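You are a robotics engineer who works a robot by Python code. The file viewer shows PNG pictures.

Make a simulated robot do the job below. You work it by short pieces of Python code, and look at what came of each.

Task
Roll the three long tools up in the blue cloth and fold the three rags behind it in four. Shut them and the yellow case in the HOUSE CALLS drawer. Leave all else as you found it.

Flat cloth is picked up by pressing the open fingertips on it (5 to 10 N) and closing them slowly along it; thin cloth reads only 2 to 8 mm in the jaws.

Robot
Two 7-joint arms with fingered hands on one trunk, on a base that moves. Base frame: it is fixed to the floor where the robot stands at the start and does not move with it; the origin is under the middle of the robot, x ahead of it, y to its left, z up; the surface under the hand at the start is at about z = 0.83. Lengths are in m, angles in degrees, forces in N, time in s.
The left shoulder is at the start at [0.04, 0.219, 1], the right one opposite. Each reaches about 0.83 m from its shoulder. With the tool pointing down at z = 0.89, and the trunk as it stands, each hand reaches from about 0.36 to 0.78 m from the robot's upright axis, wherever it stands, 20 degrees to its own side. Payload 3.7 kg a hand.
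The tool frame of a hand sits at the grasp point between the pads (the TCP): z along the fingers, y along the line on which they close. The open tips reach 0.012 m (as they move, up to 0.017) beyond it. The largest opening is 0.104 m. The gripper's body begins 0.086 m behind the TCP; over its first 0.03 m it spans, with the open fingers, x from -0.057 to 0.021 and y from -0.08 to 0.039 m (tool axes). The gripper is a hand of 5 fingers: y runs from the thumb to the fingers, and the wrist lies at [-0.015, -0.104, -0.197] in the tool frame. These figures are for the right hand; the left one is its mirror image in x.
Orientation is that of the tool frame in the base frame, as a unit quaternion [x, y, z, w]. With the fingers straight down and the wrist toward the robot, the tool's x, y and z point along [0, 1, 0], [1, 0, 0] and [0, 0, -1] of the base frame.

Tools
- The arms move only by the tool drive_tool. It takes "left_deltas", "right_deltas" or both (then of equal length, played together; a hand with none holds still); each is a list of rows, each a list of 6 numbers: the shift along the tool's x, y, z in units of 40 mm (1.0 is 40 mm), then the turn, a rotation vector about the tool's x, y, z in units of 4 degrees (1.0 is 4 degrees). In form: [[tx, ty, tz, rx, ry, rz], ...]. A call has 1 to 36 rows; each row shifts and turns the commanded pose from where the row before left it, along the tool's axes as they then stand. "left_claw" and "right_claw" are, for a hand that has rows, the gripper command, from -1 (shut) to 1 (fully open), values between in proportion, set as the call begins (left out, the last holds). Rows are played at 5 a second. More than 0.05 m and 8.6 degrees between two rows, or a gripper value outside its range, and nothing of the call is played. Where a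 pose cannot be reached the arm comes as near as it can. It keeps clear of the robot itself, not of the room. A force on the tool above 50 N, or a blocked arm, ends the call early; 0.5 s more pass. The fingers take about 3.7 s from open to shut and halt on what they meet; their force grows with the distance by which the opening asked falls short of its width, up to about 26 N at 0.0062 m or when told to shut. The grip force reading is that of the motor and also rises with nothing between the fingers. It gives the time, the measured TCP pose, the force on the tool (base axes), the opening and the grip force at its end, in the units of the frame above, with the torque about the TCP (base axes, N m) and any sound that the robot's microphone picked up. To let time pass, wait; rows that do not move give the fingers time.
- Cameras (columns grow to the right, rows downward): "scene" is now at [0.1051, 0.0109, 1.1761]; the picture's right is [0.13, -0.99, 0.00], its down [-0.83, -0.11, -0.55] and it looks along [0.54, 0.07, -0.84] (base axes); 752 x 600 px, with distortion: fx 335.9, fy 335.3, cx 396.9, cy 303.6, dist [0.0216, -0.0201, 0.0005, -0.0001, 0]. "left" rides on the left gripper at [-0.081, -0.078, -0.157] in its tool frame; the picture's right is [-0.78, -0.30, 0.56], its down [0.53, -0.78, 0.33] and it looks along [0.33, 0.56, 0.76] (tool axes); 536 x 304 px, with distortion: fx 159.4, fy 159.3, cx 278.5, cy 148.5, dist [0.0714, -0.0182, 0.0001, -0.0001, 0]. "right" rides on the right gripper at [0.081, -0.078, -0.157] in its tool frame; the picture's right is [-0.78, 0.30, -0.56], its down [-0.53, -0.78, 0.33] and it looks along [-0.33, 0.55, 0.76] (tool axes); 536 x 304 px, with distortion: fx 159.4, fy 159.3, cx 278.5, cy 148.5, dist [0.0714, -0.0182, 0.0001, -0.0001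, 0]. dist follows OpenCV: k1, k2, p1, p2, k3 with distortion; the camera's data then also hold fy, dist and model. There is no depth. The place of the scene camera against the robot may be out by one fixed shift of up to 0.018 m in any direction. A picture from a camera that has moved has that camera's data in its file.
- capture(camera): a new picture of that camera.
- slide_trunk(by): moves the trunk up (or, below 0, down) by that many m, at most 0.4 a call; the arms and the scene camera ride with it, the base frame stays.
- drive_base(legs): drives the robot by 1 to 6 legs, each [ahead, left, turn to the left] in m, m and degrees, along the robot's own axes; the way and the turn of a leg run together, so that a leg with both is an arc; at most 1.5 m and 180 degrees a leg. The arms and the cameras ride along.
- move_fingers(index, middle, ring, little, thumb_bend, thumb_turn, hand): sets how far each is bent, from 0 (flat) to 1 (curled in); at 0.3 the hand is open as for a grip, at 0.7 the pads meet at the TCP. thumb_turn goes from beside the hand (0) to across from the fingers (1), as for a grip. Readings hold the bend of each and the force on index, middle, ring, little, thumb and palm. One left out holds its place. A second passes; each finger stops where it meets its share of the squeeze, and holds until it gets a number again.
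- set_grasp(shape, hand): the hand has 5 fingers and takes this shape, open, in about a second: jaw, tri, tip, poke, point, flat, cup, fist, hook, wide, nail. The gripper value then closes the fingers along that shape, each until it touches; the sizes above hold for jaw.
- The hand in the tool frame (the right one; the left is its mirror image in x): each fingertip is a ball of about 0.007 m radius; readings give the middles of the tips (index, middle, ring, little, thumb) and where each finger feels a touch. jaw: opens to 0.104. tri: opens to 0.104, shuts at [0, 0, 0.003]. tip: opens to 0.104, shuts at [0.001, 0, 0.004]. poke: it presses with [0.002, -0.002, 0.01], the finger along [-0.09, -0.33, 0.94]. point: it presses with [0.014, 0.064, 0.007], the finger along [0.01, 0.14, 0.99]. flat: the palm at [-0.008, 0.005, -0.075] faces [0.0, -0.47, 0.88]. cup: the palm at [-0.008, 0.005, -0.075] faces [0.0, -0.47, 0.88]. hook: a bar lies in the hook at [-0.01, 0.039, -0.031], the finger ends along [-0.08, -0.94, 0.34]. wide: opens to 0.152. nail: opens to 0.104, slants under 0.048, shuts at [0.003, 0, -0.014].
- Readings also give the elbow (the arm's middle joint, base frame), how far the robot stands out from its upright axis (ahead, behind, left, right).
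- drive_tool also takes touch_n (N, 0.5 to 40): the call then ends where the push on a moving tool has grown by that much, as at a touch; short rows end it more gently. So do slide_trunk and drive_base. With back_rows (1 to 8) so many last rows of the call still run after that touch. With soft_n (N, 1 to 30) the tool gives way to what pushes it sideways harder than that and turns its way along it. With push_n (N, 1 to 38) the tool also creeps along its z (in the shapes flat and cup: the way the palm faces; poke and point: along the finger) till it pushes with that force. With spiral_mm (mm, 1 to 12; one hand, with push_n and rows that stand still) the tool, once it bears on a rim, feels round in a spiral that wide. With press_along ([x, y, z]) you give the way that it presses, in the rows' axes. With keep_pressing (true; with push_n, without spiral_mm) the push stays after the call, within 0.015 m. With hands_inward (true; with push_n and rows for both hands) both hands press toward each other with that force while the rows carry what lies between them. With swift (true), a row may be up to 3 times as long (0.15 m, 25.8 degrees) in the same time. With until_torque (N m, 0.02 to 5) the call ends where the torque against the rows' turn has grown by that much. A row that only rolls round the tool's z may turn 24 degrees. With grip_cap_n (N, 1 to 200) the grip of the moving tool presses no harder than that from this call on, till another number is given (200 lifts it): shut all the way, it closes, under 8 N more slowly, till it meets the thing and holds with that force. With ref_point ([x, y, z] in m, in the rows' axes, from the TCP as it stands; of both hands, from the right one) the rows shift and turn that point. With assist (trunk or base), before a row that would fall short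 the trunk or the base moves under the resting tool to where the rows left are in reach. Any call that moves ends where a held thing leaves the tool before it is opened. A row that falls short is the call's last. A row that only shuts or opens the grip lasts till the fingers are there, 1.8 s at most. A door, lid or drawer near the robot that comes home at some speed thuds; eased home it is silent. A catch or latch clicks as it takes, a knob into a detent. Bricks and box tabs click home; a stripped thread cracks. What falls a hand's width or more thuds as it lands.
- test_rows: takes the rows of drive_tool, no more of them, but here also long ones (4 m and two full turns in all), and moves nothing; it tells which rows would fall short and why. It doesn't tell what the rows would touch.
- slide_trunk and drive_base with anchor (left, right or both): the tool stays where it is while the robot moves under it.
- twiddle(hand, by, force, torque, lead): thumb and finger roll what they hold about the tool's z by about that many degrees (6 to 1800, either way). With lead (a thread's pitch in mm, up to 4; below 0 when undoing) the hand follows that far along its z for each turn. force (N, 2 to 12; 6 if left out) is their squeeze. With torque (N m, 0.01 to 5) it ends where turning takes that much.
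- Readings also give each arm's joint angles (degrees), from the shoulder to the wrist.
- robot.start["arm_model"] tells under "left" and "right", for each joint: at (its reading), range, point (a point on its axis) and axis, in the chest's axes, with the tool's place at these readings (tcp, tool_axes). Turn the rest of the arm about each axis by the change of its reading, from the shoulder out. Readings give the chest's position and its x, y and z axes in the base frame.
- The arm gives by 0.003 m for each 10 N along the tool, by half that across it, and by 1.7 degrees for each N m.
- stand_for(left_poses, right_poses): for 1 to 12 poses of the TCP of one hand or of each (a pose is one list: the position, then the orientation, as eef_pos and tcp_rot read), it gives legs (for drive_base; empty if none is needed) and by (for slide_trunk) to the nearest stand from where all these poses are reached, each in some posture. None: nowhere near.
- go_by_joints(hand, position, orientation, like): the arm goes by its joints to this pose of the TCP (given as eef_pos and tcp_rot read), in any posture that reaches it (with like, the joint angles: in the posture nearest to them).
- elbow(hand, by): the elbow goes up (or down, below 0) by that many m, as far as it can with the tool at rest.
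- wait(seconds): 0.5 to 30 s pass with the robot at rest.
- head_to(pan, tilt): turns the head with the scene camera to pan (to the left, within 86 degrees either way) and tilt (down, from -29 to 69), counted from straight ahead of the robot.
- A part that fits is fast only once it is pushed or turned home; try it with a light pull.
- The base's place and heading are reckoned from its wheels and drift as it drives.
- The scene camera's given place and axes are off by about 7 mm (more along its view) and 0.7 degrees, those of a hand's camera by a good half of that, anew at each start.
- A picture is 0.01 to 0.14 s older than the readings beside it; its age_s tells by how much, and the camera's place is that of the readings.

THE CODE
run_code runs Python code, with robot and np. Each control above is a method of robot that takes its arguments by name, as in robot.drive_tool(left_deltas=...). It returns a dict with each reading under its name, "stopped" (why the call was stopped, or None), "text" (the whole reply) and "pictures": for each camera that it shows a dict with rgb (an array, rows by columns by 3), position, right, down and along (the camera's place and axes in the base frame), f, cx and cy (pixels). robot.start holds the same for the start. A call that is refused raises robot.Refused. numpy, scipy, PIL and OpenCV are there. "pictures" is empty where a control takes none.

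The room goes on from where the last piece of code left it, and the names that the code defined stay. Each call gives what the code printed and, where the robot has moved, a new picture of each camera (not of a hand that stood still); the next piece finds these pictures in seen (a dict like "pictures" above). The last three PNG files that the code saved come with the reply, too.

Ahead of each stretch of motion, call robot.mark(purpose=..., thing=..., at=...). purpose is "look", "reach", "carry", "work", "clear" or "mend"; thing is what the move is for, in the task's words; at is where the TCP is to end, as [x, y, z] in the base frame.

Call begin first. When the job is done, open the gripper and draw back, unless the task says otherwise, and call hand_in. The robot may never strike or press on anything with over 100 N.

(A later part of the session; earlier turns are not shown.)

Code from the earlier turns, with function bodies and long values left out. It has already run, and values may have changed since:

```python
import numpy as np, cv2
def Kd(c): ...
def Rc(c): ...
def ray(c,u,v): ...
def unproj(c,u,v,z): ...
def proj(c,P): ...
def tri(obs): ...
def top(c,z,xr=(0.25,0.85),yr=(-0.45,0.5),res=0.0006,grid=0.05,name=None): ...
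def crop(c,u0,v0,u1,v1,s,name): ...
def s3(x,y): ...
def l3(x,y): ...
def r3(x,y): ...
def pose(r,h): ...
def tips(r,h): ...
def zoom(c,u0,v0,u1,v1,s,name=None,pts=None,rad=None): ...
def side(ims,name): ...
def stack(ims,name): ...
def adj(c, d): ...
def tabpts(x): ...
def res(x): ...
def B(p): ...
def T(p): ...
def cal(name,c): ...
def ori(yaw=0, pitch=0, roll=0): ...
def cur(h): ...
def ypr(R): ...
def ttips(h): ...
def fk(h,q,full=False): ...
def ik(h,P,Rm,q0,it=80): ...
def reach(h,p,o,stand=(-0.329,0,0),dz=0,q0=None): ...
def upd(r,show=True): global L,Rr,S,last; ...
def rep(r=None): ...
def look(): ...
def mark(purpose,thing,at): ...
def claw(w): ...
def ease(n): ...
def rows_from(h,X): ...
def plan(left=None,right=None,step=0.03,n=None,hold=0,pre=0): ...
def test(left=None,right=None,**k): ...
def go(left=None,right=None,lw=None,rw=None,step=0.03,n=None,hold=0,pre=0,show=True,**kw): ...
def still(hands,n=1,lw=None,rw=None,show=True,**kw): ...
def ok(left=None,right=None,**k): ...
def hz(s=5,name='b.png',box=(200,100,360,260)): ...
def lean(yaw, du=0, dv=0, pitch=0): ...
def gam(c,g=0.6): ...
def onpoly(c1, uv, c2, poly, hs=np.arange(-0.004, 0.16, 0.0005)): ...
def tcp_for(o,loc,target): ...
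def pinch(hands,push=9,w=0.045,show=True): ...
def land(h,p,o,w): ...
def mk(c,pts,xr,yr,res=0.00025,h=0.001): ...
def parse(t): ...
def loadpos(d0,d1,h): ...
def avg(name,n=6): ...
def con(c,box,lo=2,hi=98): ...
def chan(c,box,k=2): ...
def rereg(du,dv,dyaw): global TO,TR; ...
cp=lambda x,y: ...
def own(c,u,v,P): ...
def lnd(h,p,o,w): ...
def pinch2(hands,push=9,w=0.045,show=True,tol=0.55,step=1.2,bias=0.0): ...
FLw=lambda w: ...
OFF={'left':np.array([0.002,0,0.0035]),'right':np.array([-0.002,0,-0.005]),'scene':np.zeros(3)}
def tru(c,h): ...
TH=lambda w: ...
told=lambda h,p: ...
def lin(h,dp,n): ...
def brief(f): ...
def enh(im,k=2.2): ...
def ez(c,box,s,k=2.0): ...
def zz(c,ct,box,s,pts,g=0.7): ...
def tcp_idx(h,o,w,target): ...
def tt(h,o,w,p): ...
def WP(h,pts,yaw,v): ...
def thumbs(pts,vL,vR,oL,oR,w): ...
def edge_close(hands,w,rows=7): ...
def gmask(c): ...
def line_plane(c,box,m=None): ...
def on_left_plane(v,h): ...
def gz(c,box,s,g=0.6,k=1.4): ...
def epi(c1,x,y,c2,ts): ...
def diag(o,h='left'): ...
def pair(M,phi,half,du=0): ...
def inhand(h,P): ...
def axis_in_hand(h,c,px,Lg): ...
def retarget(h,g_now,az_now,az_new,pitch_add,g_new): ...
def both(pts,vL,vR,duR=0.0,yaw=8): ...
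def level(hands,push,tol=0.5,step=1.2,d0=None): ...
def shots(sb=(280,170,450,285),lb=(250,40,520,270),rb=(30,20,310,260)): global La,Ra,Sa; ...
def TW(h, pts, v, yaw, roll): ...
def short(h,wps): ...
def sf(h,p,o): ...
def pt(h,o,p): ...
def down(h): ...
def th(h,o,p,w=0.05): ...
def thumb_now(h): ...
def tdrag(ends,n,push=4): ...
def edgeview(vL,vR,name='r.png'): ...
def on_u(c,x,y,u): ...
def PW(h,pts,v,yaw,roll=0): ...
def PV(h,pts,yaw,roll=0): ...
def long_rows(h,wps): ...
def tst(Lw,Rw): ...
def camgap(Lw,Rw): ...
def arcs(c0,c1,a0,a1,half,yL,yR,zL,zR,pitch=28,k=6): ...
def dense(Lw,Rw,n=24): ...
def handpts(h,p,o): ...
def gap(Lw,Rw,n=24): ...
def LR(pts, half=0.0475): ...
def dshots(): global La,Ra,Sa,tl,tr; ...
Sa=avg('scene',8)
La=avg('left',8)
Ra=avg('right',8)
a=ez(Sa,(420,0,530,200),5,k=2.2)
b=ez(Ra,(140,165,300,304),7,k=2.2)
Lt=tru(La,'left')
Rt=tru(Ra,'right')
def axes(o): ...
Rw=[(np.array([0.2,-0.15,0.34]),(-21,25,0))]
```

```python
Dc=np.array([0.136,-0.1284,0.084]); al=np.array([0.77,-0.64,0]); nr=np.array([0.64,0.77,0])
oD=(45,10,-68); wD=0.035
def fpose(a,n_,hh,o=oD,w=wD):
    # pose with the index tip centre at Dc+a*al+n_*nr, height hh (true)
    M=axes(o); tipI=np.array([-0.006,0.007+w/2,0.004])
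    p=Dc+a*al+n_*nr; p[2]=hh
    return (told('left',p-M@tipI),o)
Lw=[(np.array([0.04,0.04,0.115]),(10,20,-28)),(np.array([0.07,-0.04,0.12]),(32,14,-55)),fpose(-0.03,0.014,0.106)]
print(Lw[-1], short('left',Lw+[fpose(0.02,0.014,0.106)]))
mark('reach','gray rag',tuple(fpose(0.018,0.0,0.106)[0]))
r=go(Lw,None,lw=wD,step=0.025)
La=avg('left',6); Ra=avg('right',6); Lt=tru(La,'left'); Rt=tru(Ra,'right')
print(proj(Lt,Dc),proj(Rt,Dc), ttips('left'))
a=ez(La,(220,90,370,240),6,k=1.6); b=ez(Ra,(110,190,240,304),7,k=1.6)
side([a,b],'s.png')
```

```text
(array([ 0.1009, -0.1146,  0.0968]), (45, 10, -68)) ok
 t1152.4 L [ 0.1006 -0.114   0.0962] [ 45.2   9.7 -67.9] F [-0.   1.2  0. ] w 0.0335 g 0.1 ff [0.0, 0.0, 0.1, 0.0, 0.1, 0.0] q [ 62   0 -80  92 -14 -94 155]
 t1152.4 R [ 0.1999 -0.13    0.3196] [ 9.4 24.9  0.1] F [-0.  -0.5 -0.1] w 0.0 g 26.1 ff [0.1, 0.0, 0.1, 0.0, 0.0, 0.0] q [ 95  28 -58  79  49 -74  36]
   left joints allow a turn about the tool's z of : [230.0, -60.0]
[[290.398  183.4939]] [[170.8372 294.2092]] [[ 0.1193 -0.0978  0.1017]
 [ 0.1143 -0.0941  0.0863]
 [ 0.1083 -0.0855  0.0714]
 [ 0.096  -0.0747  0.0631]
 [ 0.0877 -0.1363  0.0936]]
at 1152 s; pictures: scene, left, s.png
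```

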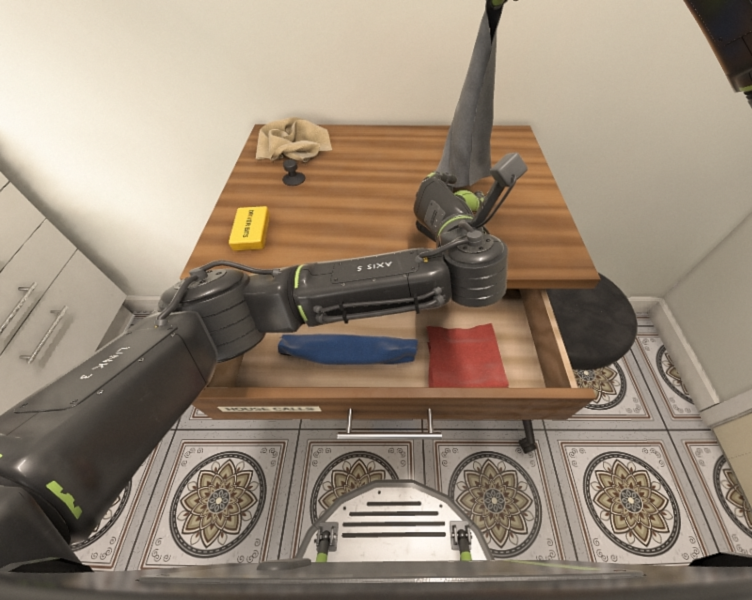

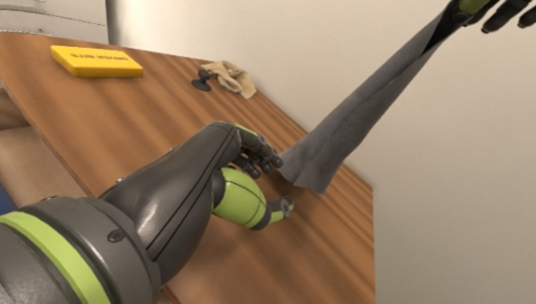

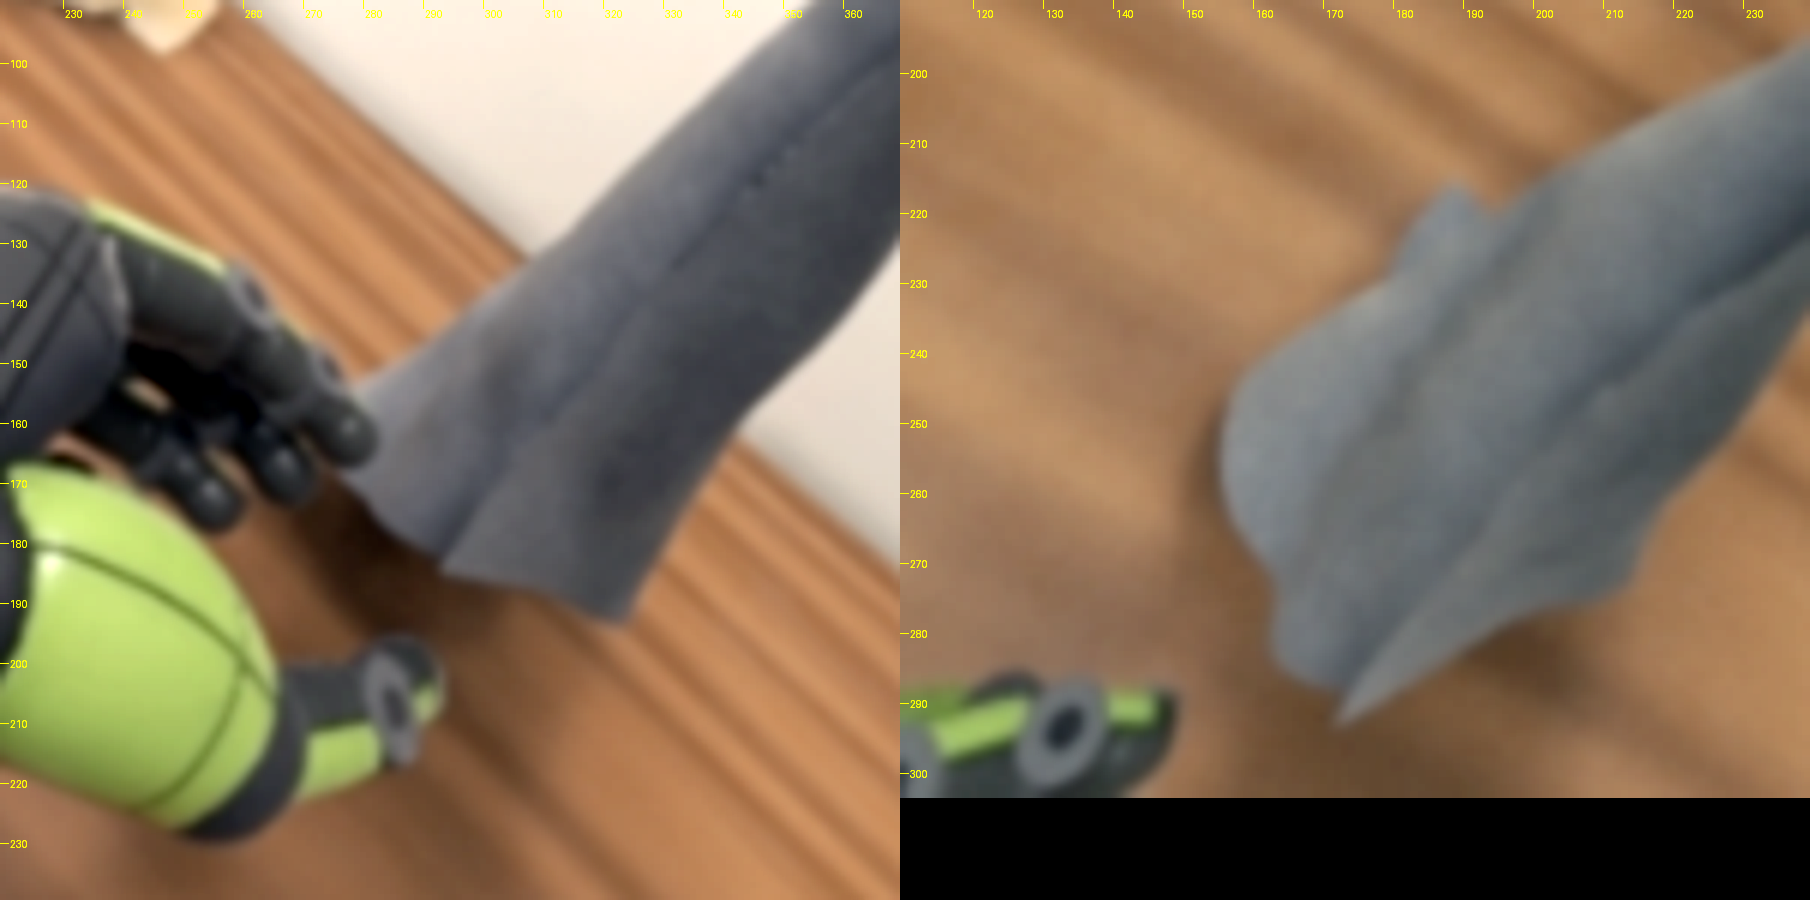

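```python
r=go([fpose(-0.008,0.011,0.104),fpose(0.006,0.016,0.104)],None,step=0.008,hold=1)
La=avg('left',6); Ra=avg('right',6); Lt=tru(La,'left'); Rt=tru(Ra,'right')
a=ez(La,(250,110,370,230),7,k=1.8); b=ez(Ra,(120,200,240,304),8,k=1.8)
side([a,b],'s.png')
```

```text
t1154.3 L [ 0.1299 -0.1366  0.0957] [ 44.3  10.6 -68.1] F [-0.   1.2  0. ] w 0.0335 g 0.0 ff [0.0, 0.0, 0.0, 0.1, 0.0, 0.1] q [ 66  -4 -83  82 -11 -89 158]
 t1154.3 R [ 0.2    -0.1302  0.3196] [ 9.4 24.9  0.1] F [-0.3 -0.6 -0.2] w 0.0 g 26.0 ff [0.0, 0.0, 0.0, 0.0, 0.0, 0.0] q [ 95  28 -58  79  49 -74  36]
   left joints allow a turn about the tool's z of : [220.0, -60.0]
at 1154 s; pictures: scene, left, s.png
```

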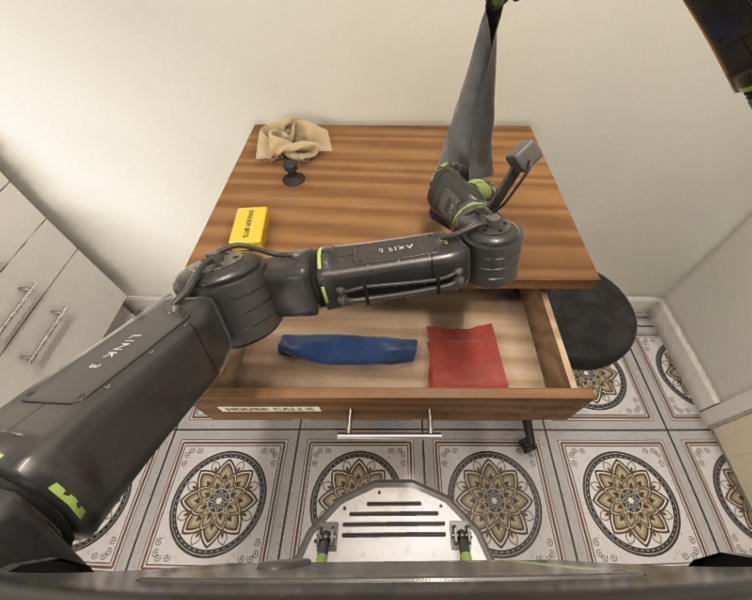

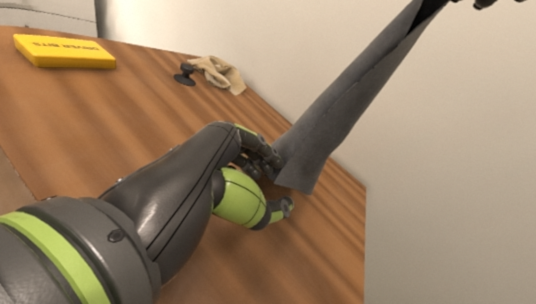

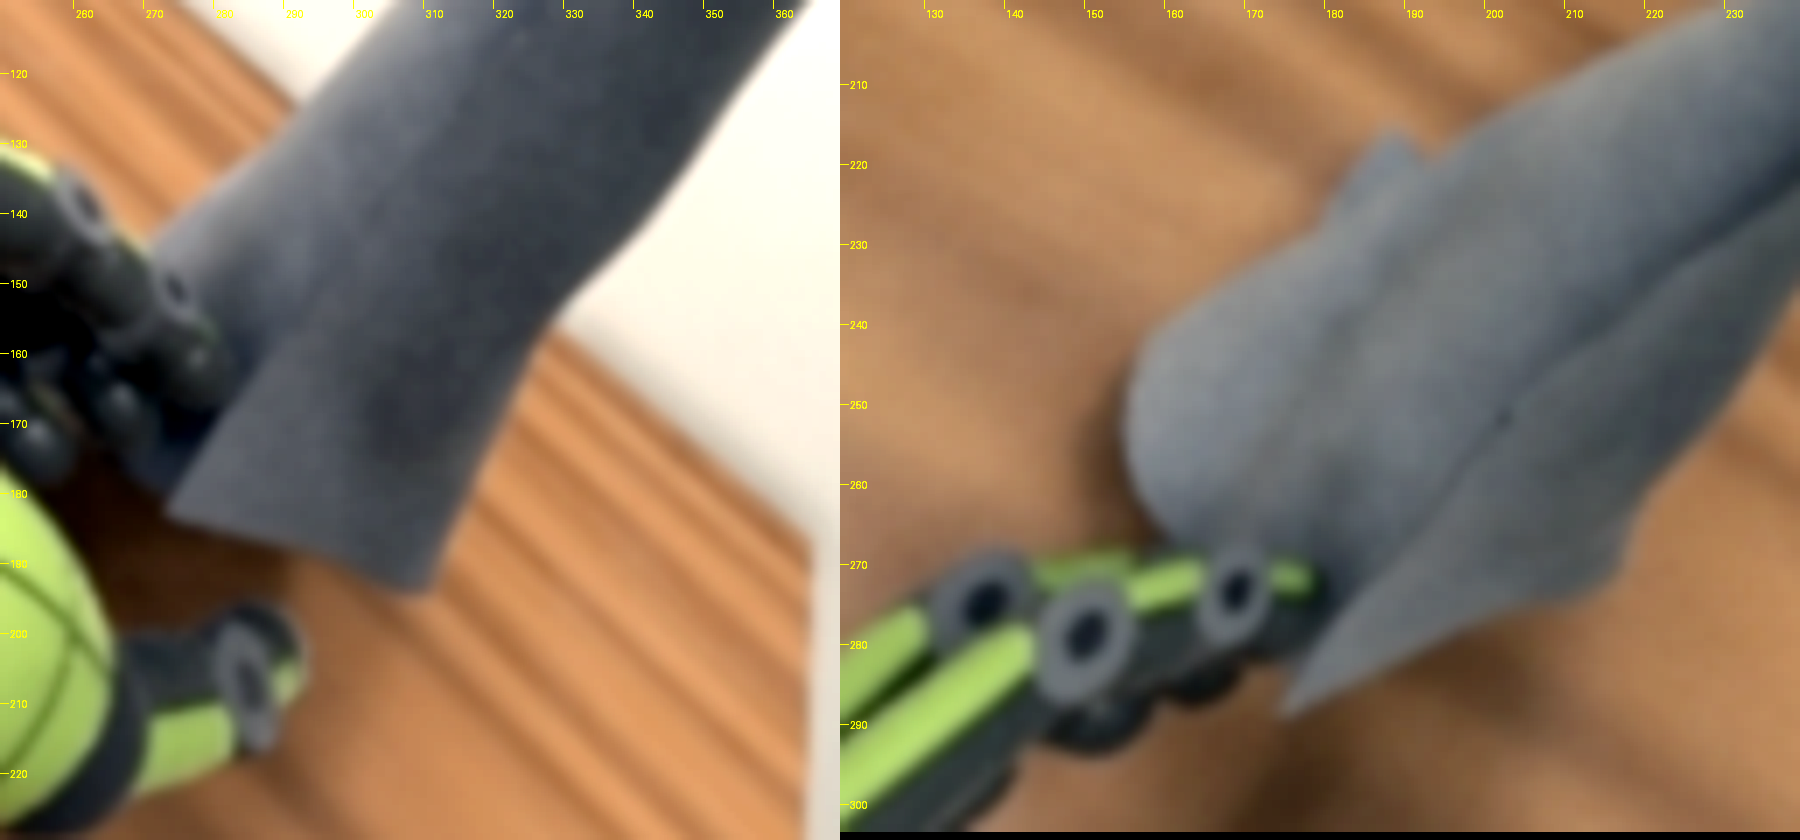

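```python
P,e=tri([(Lt,273,183),(Rt,174.5,289)]); print(P,e)
P2,e=tri([(Lt,294,188.5),(Rt,197,277)]); print(P2,e)
tp=ttips('left')+OFF['left']; print(tp)
print([(np.dot(x-Dc,al).round(4),np.dot(x-Dc,nr).round(4),x[2].round(4)) for x in [P,P2,*tp]])
print(proj(Rt,tp[0]),proj(Lt,tp[0]))
```

```text
[ 0.1433 -0.1313  0.0816] [0.0017, 0.0017]
[ 0.1679 -0.1559  0.0778] [0.0036, 0.0036]
[[ 0.1506 -0.1205  0.1049]
 [ 0.1456 -0.1167  0.0895]
 [ 0.1398 -0.1081  0.0745]
 [ 0.1276 -0.0973  0.0661]
 [ 0.119  -0.1589  0.0964]]
[(np.float64(0.0075), np.float64(0.0025), np.float64(0.0816)), (np.float64(0.0422), np.float64(-0.0008), np.float64(0.0778)), (np.float64(0.0061), np.float64(0.0154), np.float64(0.1049)), (np.float64(-0.0001), np.float64(0.0152), np.float64(0.0895)), (np.float64(-0.01), np.float64(0.018), np.float64(0.0745)), (np.float64(-0.0264), np.float64(0.0186), np.float64(0.0661)), (np.float64(0.0065), np.float64(-0.0344), np.float64(0.0964))]
[[178.601  275.0735]] [[277.1279 163.5029]]
at 1154 s; pictures: none, as the robot has not moved
```

```python
r=go([fpose(0.018,0.013,0.102),fpose(0.031,0.012,0.101)],None,step=0.008,hold=1)
La=avg('left',6); Ra=avg('right',6); Lt=tru(La,'left'); Rt=tru(Ra,'right')
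a=ez(La,(240,110,360,230),7,k=1.8); b=ez(Ra,(130,200,250,304),8,k=1.8)
side([a,b],'s.png')
```

```text
t1156.2 L [ 0.1473 -0.1544  0.091 ] [ 45.2   9.9 -67.6] F [-0.2  1.2  0. ] w 0.0335 g 0.1 ff [0.0, 0.0, 0.0, 0.0, 0.1, 0.0] q [ 66  -8 -82  74 -11 -85 158]
 t1156.2 R [ 0.1999 -0.1301  0.3196] [ 9.4 24.9  0.1] F [-0.3 -0.7 -0.3] w 0.0 g 26.2 ff [0.0, 0.1, 0.1, 0.0, 0.0, 0.1] q [ 95  28 -58  79  49 -74  36]
   left joints allow a turn about the tool's z of : [220.0, -50.0]
at 1156 s; pictures: scene, left, s.png
```

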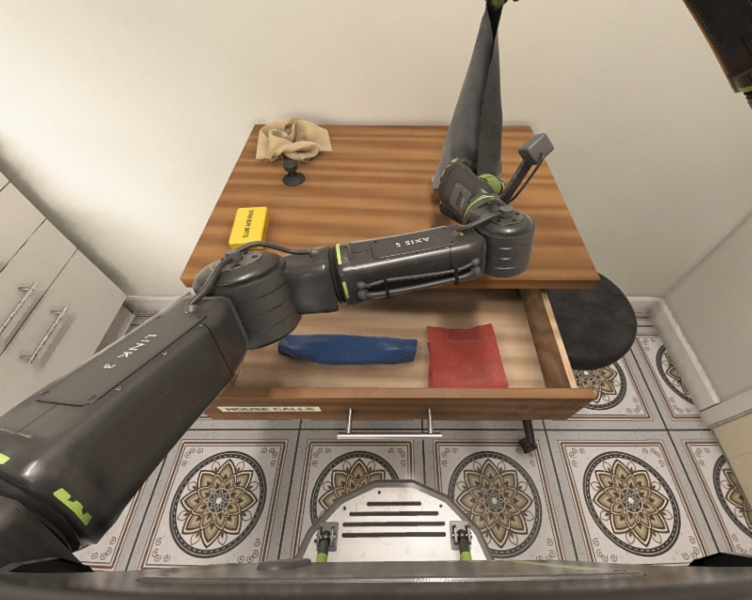

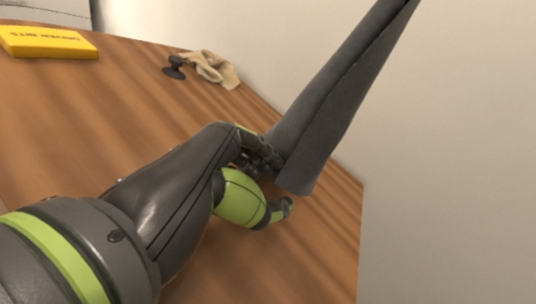

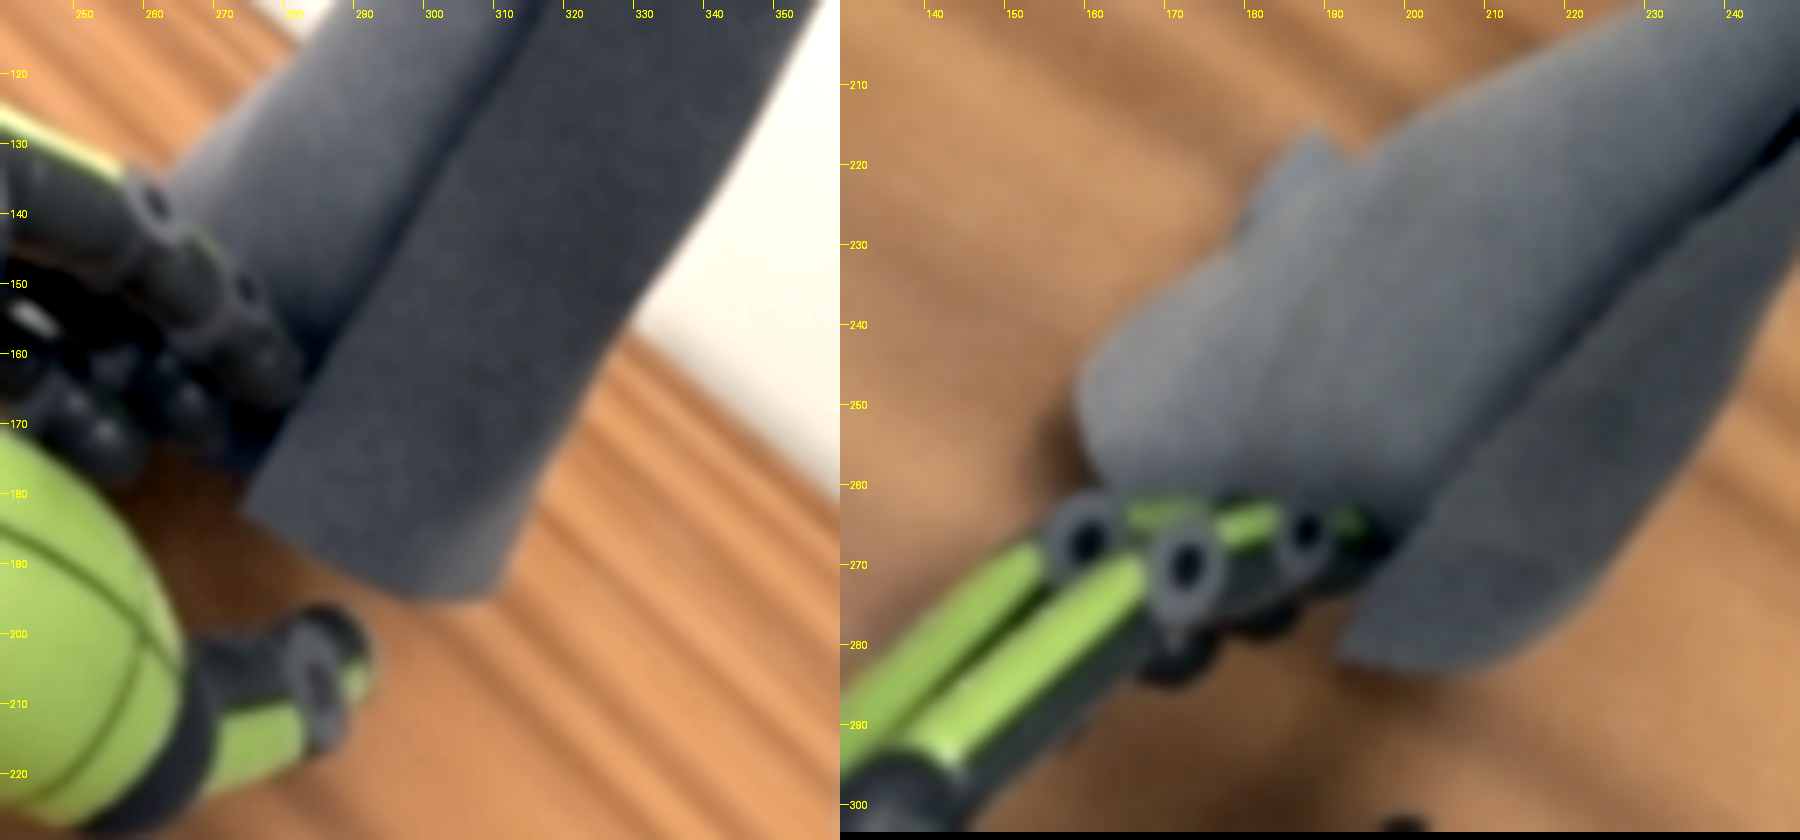

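```python
P,e=tri([(Lt,273.5,183),(Rt,191.5,282)]); print(P,e)
P2,e=tri([(Lt,296,194),(Rt,209,283.5)]); print(P2,e)
P3,e=tri([(Lt,309,195),(Rt,222,276)]); print(P3,e)
tp=ttips('left')+OFF['left']
for x in [P,P2,P3,*tp]: print(np.round([np.dot(x-Dc,al),np.dot(x-Dc,nr),x[2]],4))
print(proj(Rt,tp[0]),proj(Lt,tp[0]))
```

```text
[ 0.1596 -0.1497  0.0783] [0.0019, 0.0019]
[ 0.166  -0.1779  0.0847] [0.0041, 0.0041]
[ 0.182  -0.1932  0.0854] [0.0035, 0.0035]
[ 0.0318 -0.0013  0.0783]
[ 0.0548 -0.0189  0.0847]
[ 0.0769 -0.0204  0.0854]
[0.0309 0.0128 0.1001]
[0.0245 0.0125 0.0847]
[0.0144 0.0152 0.0698]
[-0.002   0.0157  0.0616]
[ 0.0313 -0.037   0.0918]
[[195.5312 268.1603]] [[276.8588 163.5676]]
at 1156 s; pictures: none, as the robot has not moved
```

```python
o2=(36,10,-68)
r=go([fpose(0.024,0.025,0.10,o=(41,10,-68)),fpose(0.032,0.031,0.10,o=(38,10,-68)),fpose(0.043,0.028,0.10,o=o2)],None,step=0.008,hold=1)
La=avg('left',6); Ra=avg('right',6); Lt=tru(La,'left'); Rt=tru(Ra,'right')
a=ez(La,(240,110,360,230),7,k=1.8); b=ez(Ra,(130,200,250,304),8,k=1.8)
side([a,b],'s.png')
```

```text
t1158.1 L [ 0.1633 -0.1469  0.0908] [ 36.2  10.2 -68.1] F [-0.1  1.3  0. ] w 0.0335 g 0.0 ff [0.0, 0.0, 0.0, 0.0, 0.0, 0.1] q [ 67  -2 -82  77  -8 -74 156]
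 t1158.1 R [ 0.2    -0.1304  0.3195] [ 9.4 24.9  0.1] F [-0.2 -0.5 -0.3] w 0.0 g 26.1 ff [0.0, 0.1, 0.1, 0.0, 0.1, 0.1] q [ 95  28 -58  79  49 -74  36]
   left joints allow a turn about the tool's z of : [220.0, -80.0]
at 1159 s; pictures: scene, left, s.png
```

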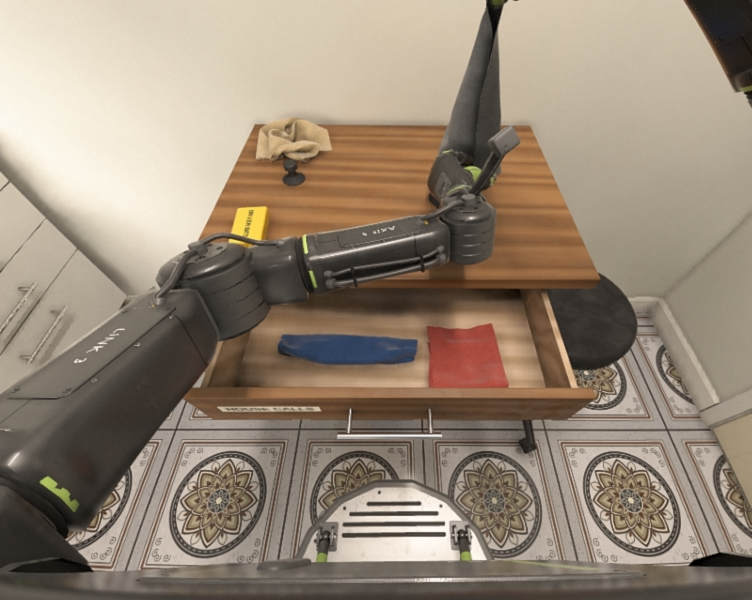

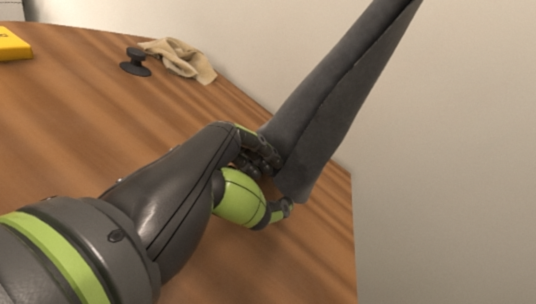

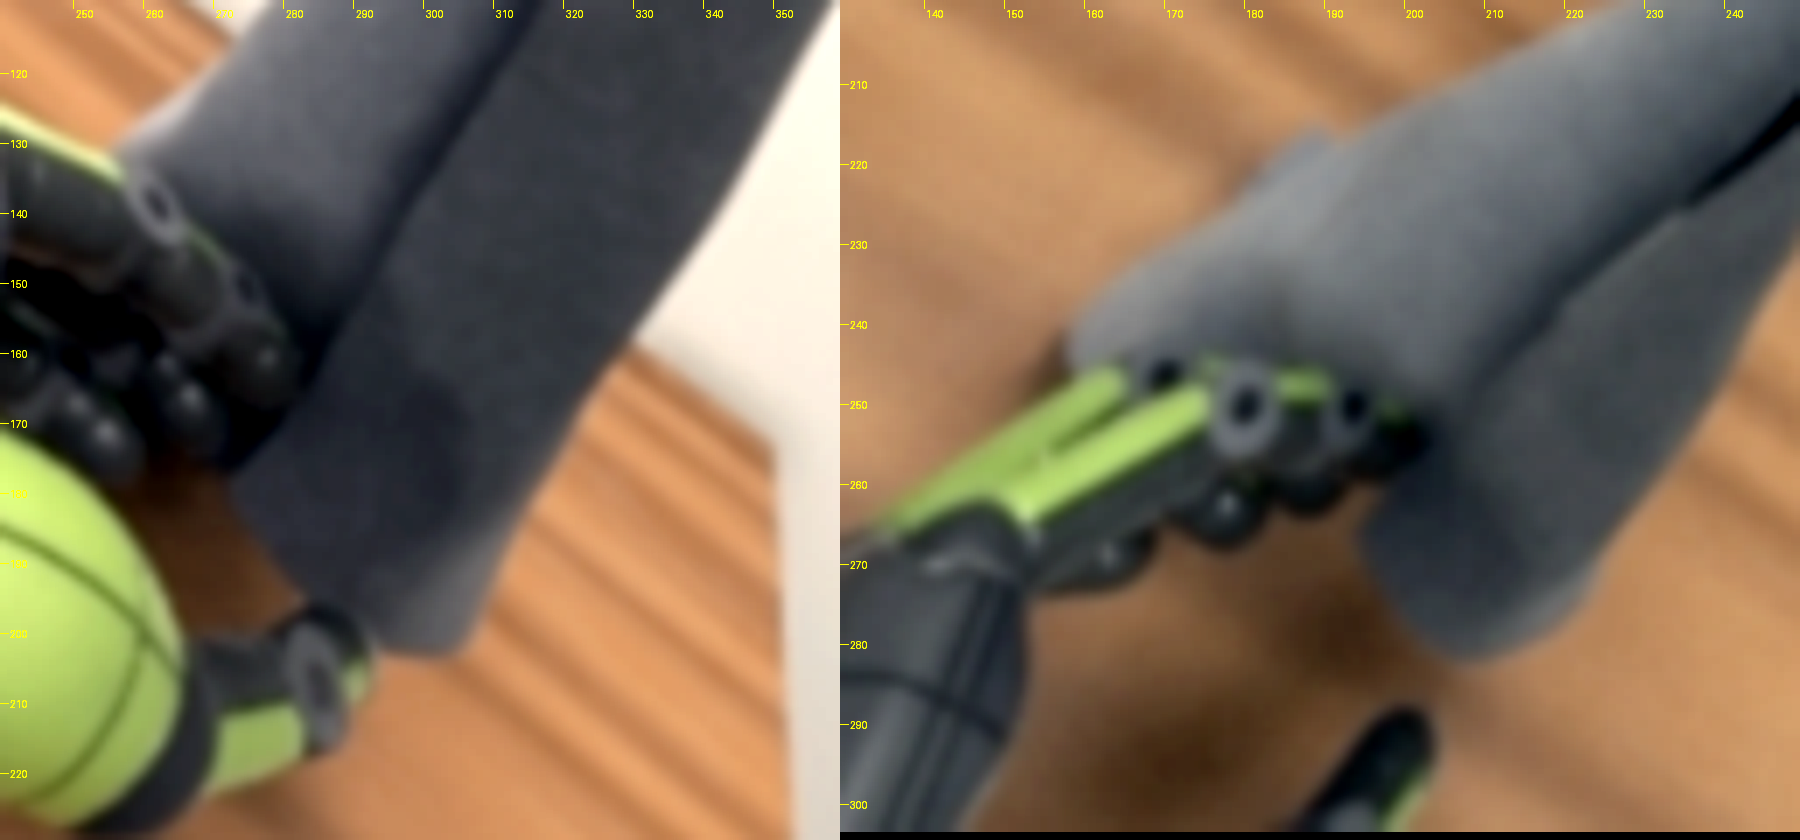

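```python
def match(ptsR, curveL):
    # for each right-cam point find the best point on the left-cam polyline
    out=[]
    cl=np.array(curveL,float); dense=np.vstack([np.linspace(cl[i],cl[i+1],30) for i in range(len(cl)-1)])
    for q in ptsR:
        best=min(((tri([(Lt,*d),(Rt,*q)]),d) for d in dense), key=lambda z:z[0][1][0])
        out.append(best[0][0]); x=best[0][0]
        print(q,np.round(best[1],1),np.round([np.dot(x-Dc,al),np.dot(x-Dc,nr),x[2]],4),best[0][1])
    return out
for l,r_ in [((272,178),(194.5,266)),((283,194),(201,278)),((294,202),(209,282)),((305,203),(220,276))]:
    x,e=tri([(Lt,*l),(Rt,*r_)]); print(np.round([np.dot(x-Dc,al),np.dot(x-Dc,nr),x[2]],4),e)
tp=ttips('left')+OFF['left']
for x in tp: print(np.round([np.dot(x-Dc,al),np.dot(x-Dc,nr),x[2]],4))
a=gz(La,(255,130,325,215),11,g=0.45,k=2.0); b=gz(Ra,(175,225,245,300),12,g=0.45,k=2.0)
side([a,b],'s.png')
```

```text
[0.0374 0.017  0.0844] [0.0009, 0.0009]
[ 0.0443 -0.0046  0.0824] [0.0022, 0.0022]
[ 0.0542 -0.0168  0.0835] [0.0027, 0.0027]
[ 0.0757 -0.0191  0.0794] [0.0031, 0.0031]
[0.042  0.028  0.0999]
[0.0358 0.0286 0.0845]
[0.0264 0.0329 0.0695]
[0.0103 0.0358 0.0612]
[ 0.035  -0.0213  0.0916]
at 1159 s; pictures: s.png
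```

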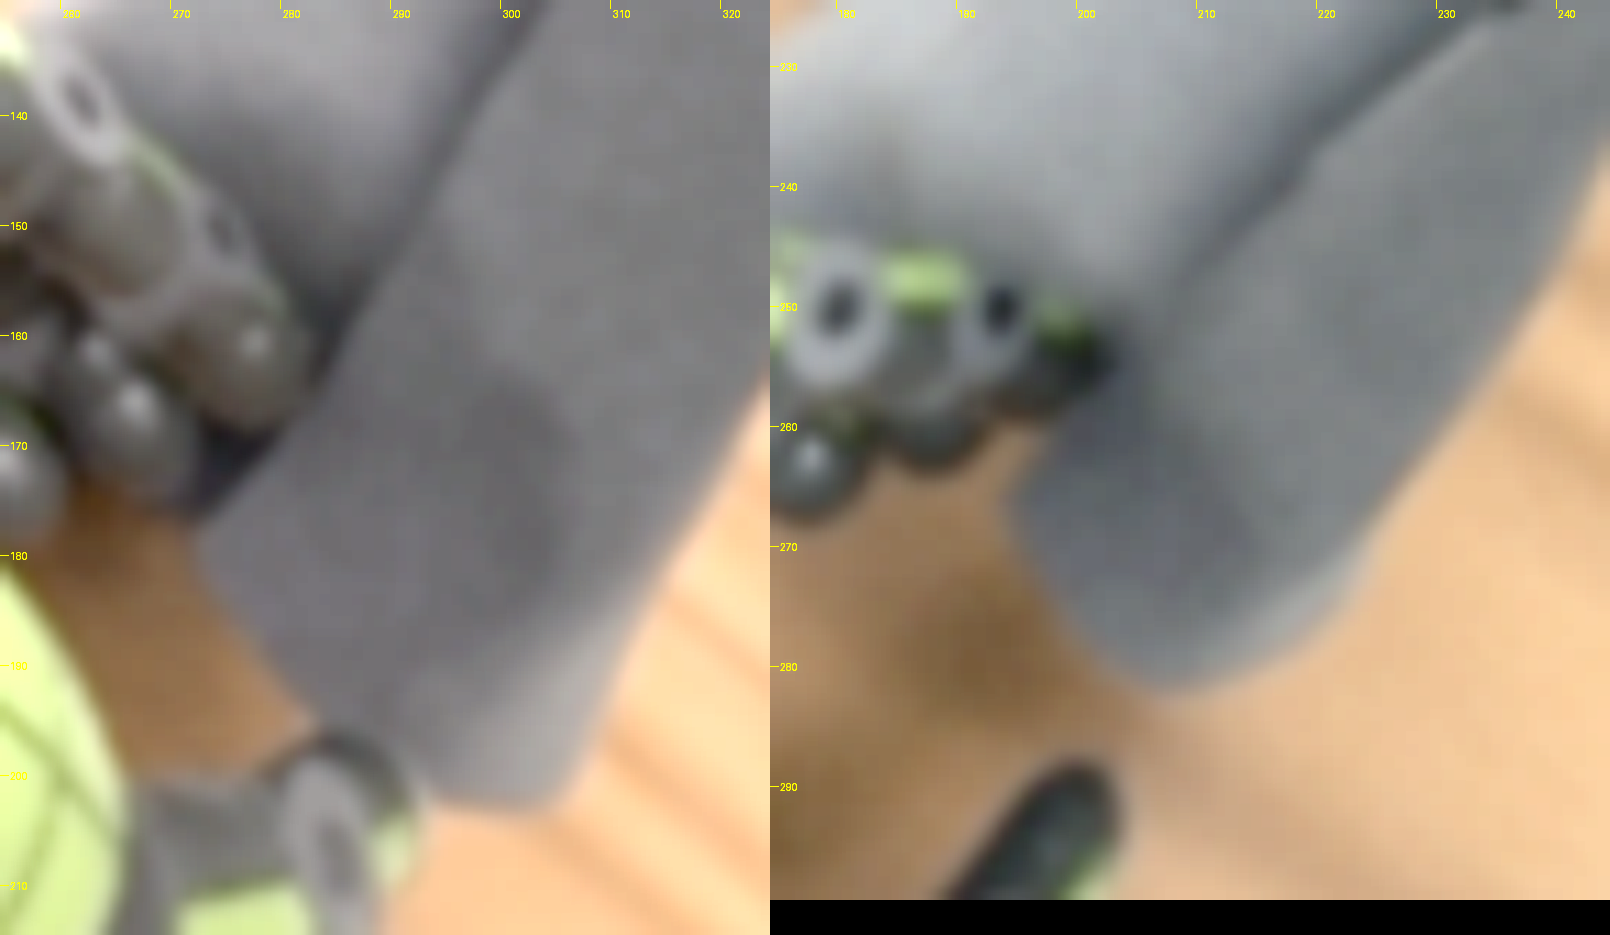

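```python
o3=(28,10,-68)
r=go([fpose(0.038,0.042,0.099,o=(32,10,-68)),fpose(0.042,0.056,0.098,o=o3)],None,step=0.01,hold=2)
La=avg('left',6); Ra=avg('right',6); Lt=tru(La,'left'); Rt=tru(Ra,'right')
a=gz(La,(250,120,340,225),9,g=0.45,k=2.0); b=gz(Ra,(160,205,255,300),10,g=0.45,k=2.0)
side([a,b],'s.png')
```

```text
t1160.6 L [ 0.1798 -0.1221  0.0887] [ 27.8  10.  -68.2] F [-0.3  1.   0. ] w 0.0335 g 0.1 ff [0.1, 0.1, 0.0, 0.0, 0.1, 0.0] q [ 69   7 -83  80  -4 -60 154]
 t1160.6 R [ 0.1999 -0.1301  0.3196] [ 9.4 24.9  0.1] F [-0.2 -0.5 -0.3] w 0.0 g 26.1 ff [0.1, 0.0, 0.0, 0.0, 0.0, 0.1] q [ 95  28 -58  79  49 -74  36]
   left_mean force : [0.07, 0.93, 0.05]
   right_mean force : [-0.26, -0.5, -0.27]
   left joints allow a turn about the tool's z of : [70.0, -120.0]
at 1161 s; pictures: scene, left, s.png
```

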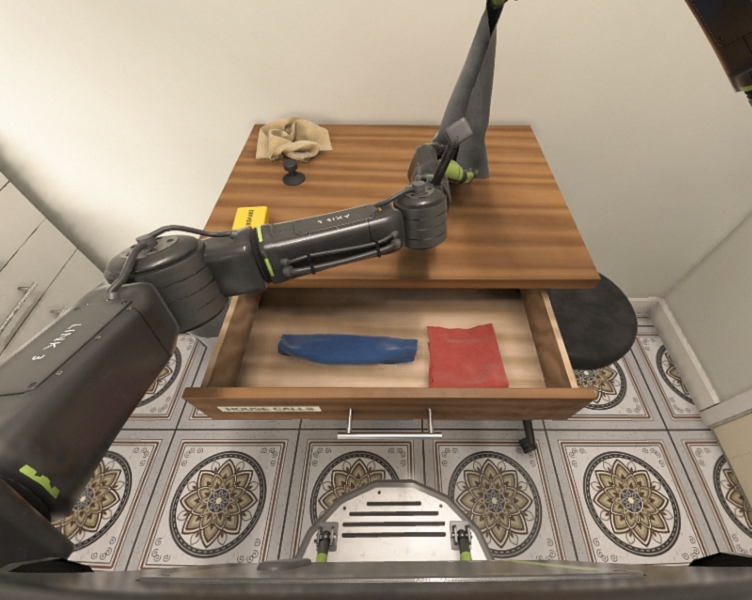

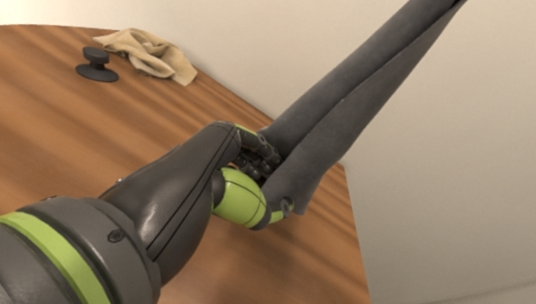

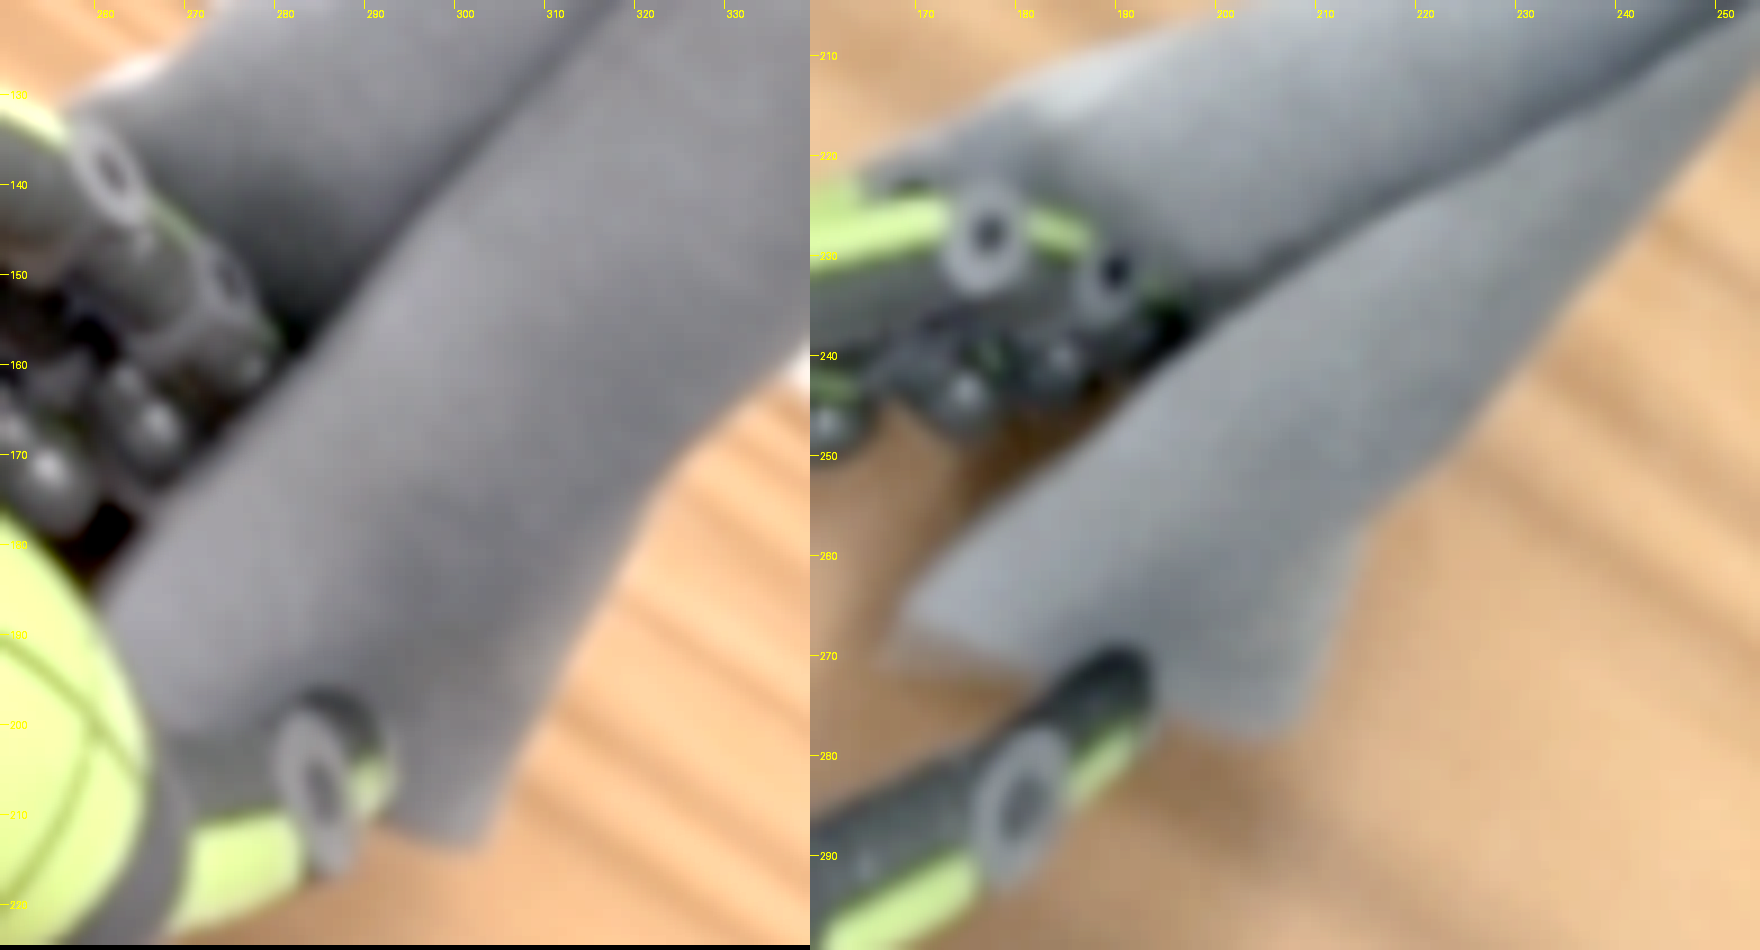

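```python
La=avg('left',6); Ra=avg('right',6); Lt=tru(La,'left'); Rt=tru(Ra,'right')
a=gz(La,(250,120,340,225),9,g=0.45,k=2.0); b=gz(Ra,(150,205,245,300),10,g=0.45,k=2.0)
side([a,b],'s.png')
tp=ttips('left')+OFF['left']
for x in tp: print(np.round([np.dot(x-Dc,al),np.dot(x-Dc,nr),x[2]],4))
```

```text
[0.0423 0.0563 0.0978]
[0.0363 0.0578 0.0824]
[0.0275 0.0634 0.0674]
[0.0121 0.0686 0.059 ]
[0.028  0.0085 0.0895]
at 1162 s; pictures: s.png
```

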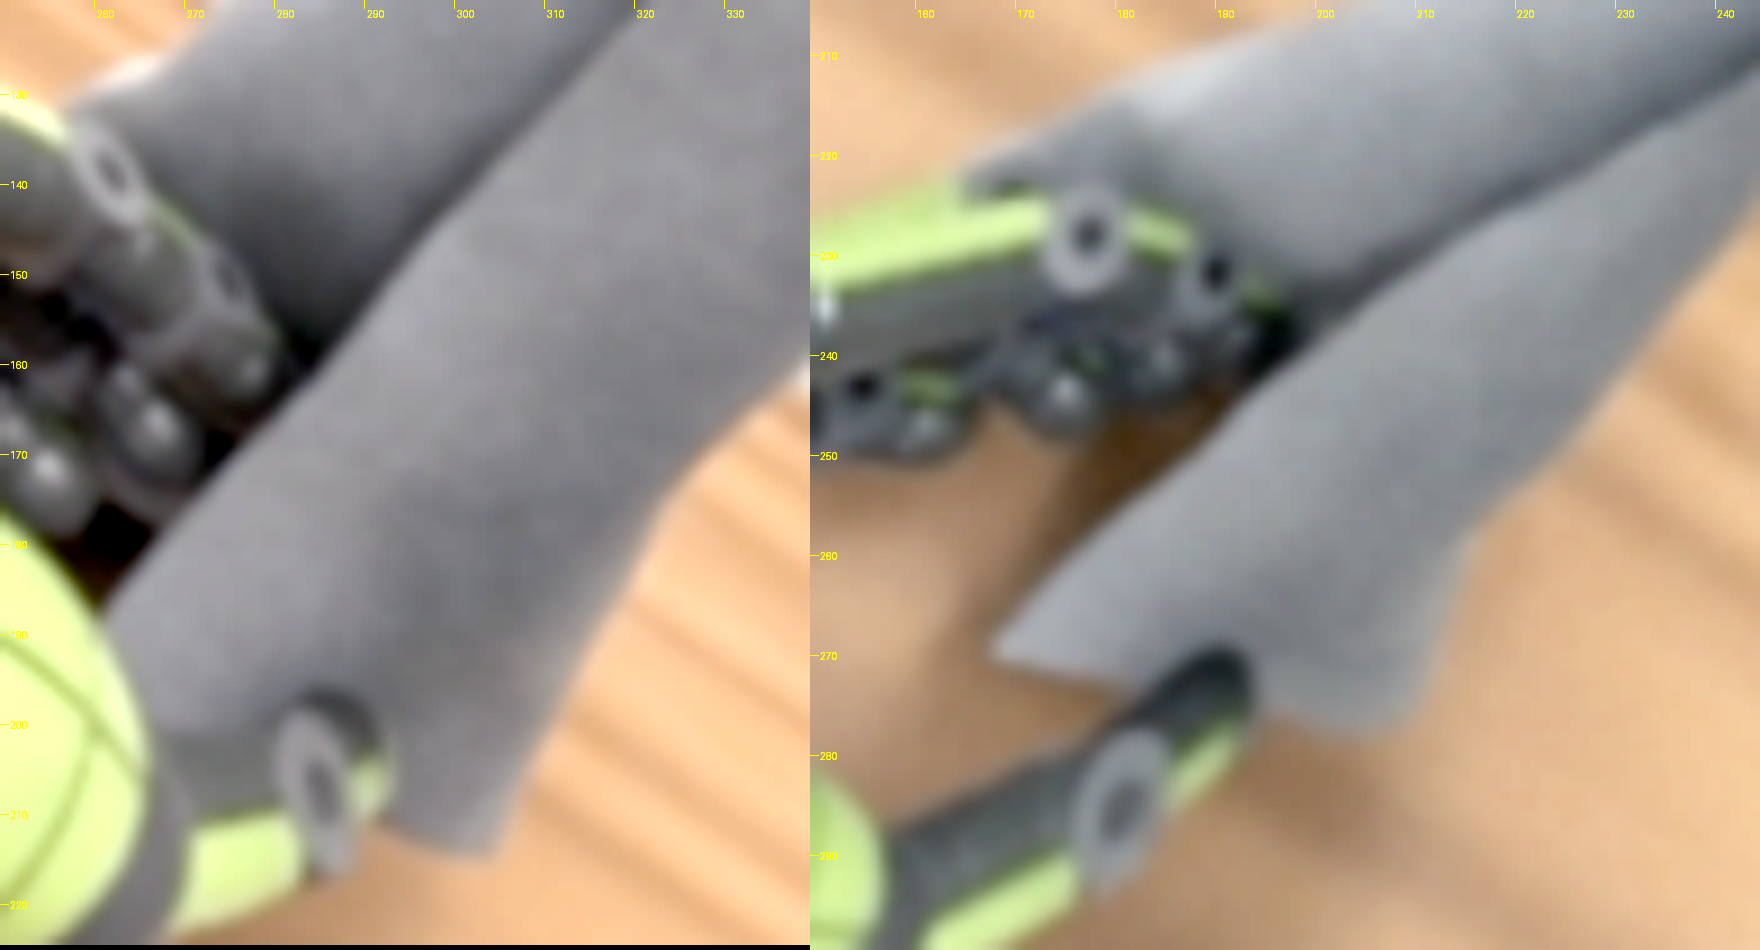

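```python
for q in [(167.5,269.5),(183,273.5),(205,278)]:
    x=np.array(unproj(Rt,*q,0.083)).ravel(); print(np.round([np.dot(x-Dc,al),np.dot(x-Dc,nr)],4), proj(Lt,np.array([x[0],x[1],0.083])))
o4=(20,10,-68)
M=axes(o4); pth=Dc+0.0145*al+0.015*nr; pth[2]=0.096
pose=(told('left',pth-M@np.array([0,-0.008-wD/2,0.003])),o4)
r=go([pose],None,step=0.008,hold=1)
La=avg('left',4); Ra=avg('right',4); Lt=tru(La,'left'); Rt=tru(Ra,'right')
a=gz(La,(250,120,340,225),9,g=0.45,k=2.0); b=gz(Ra,(140,205,235,300),10,g=0.45,k=2.0)
side([a,b],'s.png')
```

```text
[0.0012 0.0318] [[253.7674 194.2799]]
[0.0195 0.0162] [[273.2031 202.394 ]]
[ 0.0482 -0.0062] [[300.4176 212.7247]]
Traceback (most recent call last):
  File "code406", line 6, in <module>
    r=go([pose],None,step=0.008,hold=1)
  File "code9", line 38, in go
    a=plan(left,right,step,n,hold,pre)
  File "code9", line 26, in plan
    ps={h:path(h,w) for h,w in (('left',left),('right',right)) if w is not None}
          ~~~~^^^^^
  File "code6", line 15, in cur
    P,R=pose(last,h); return T(P),TR.inv()*R
        ~~~~^^^^^^^^
TypeError: 'tuple' object is not callable
at 1162 s; pictures: none, as the robot has not moved
```

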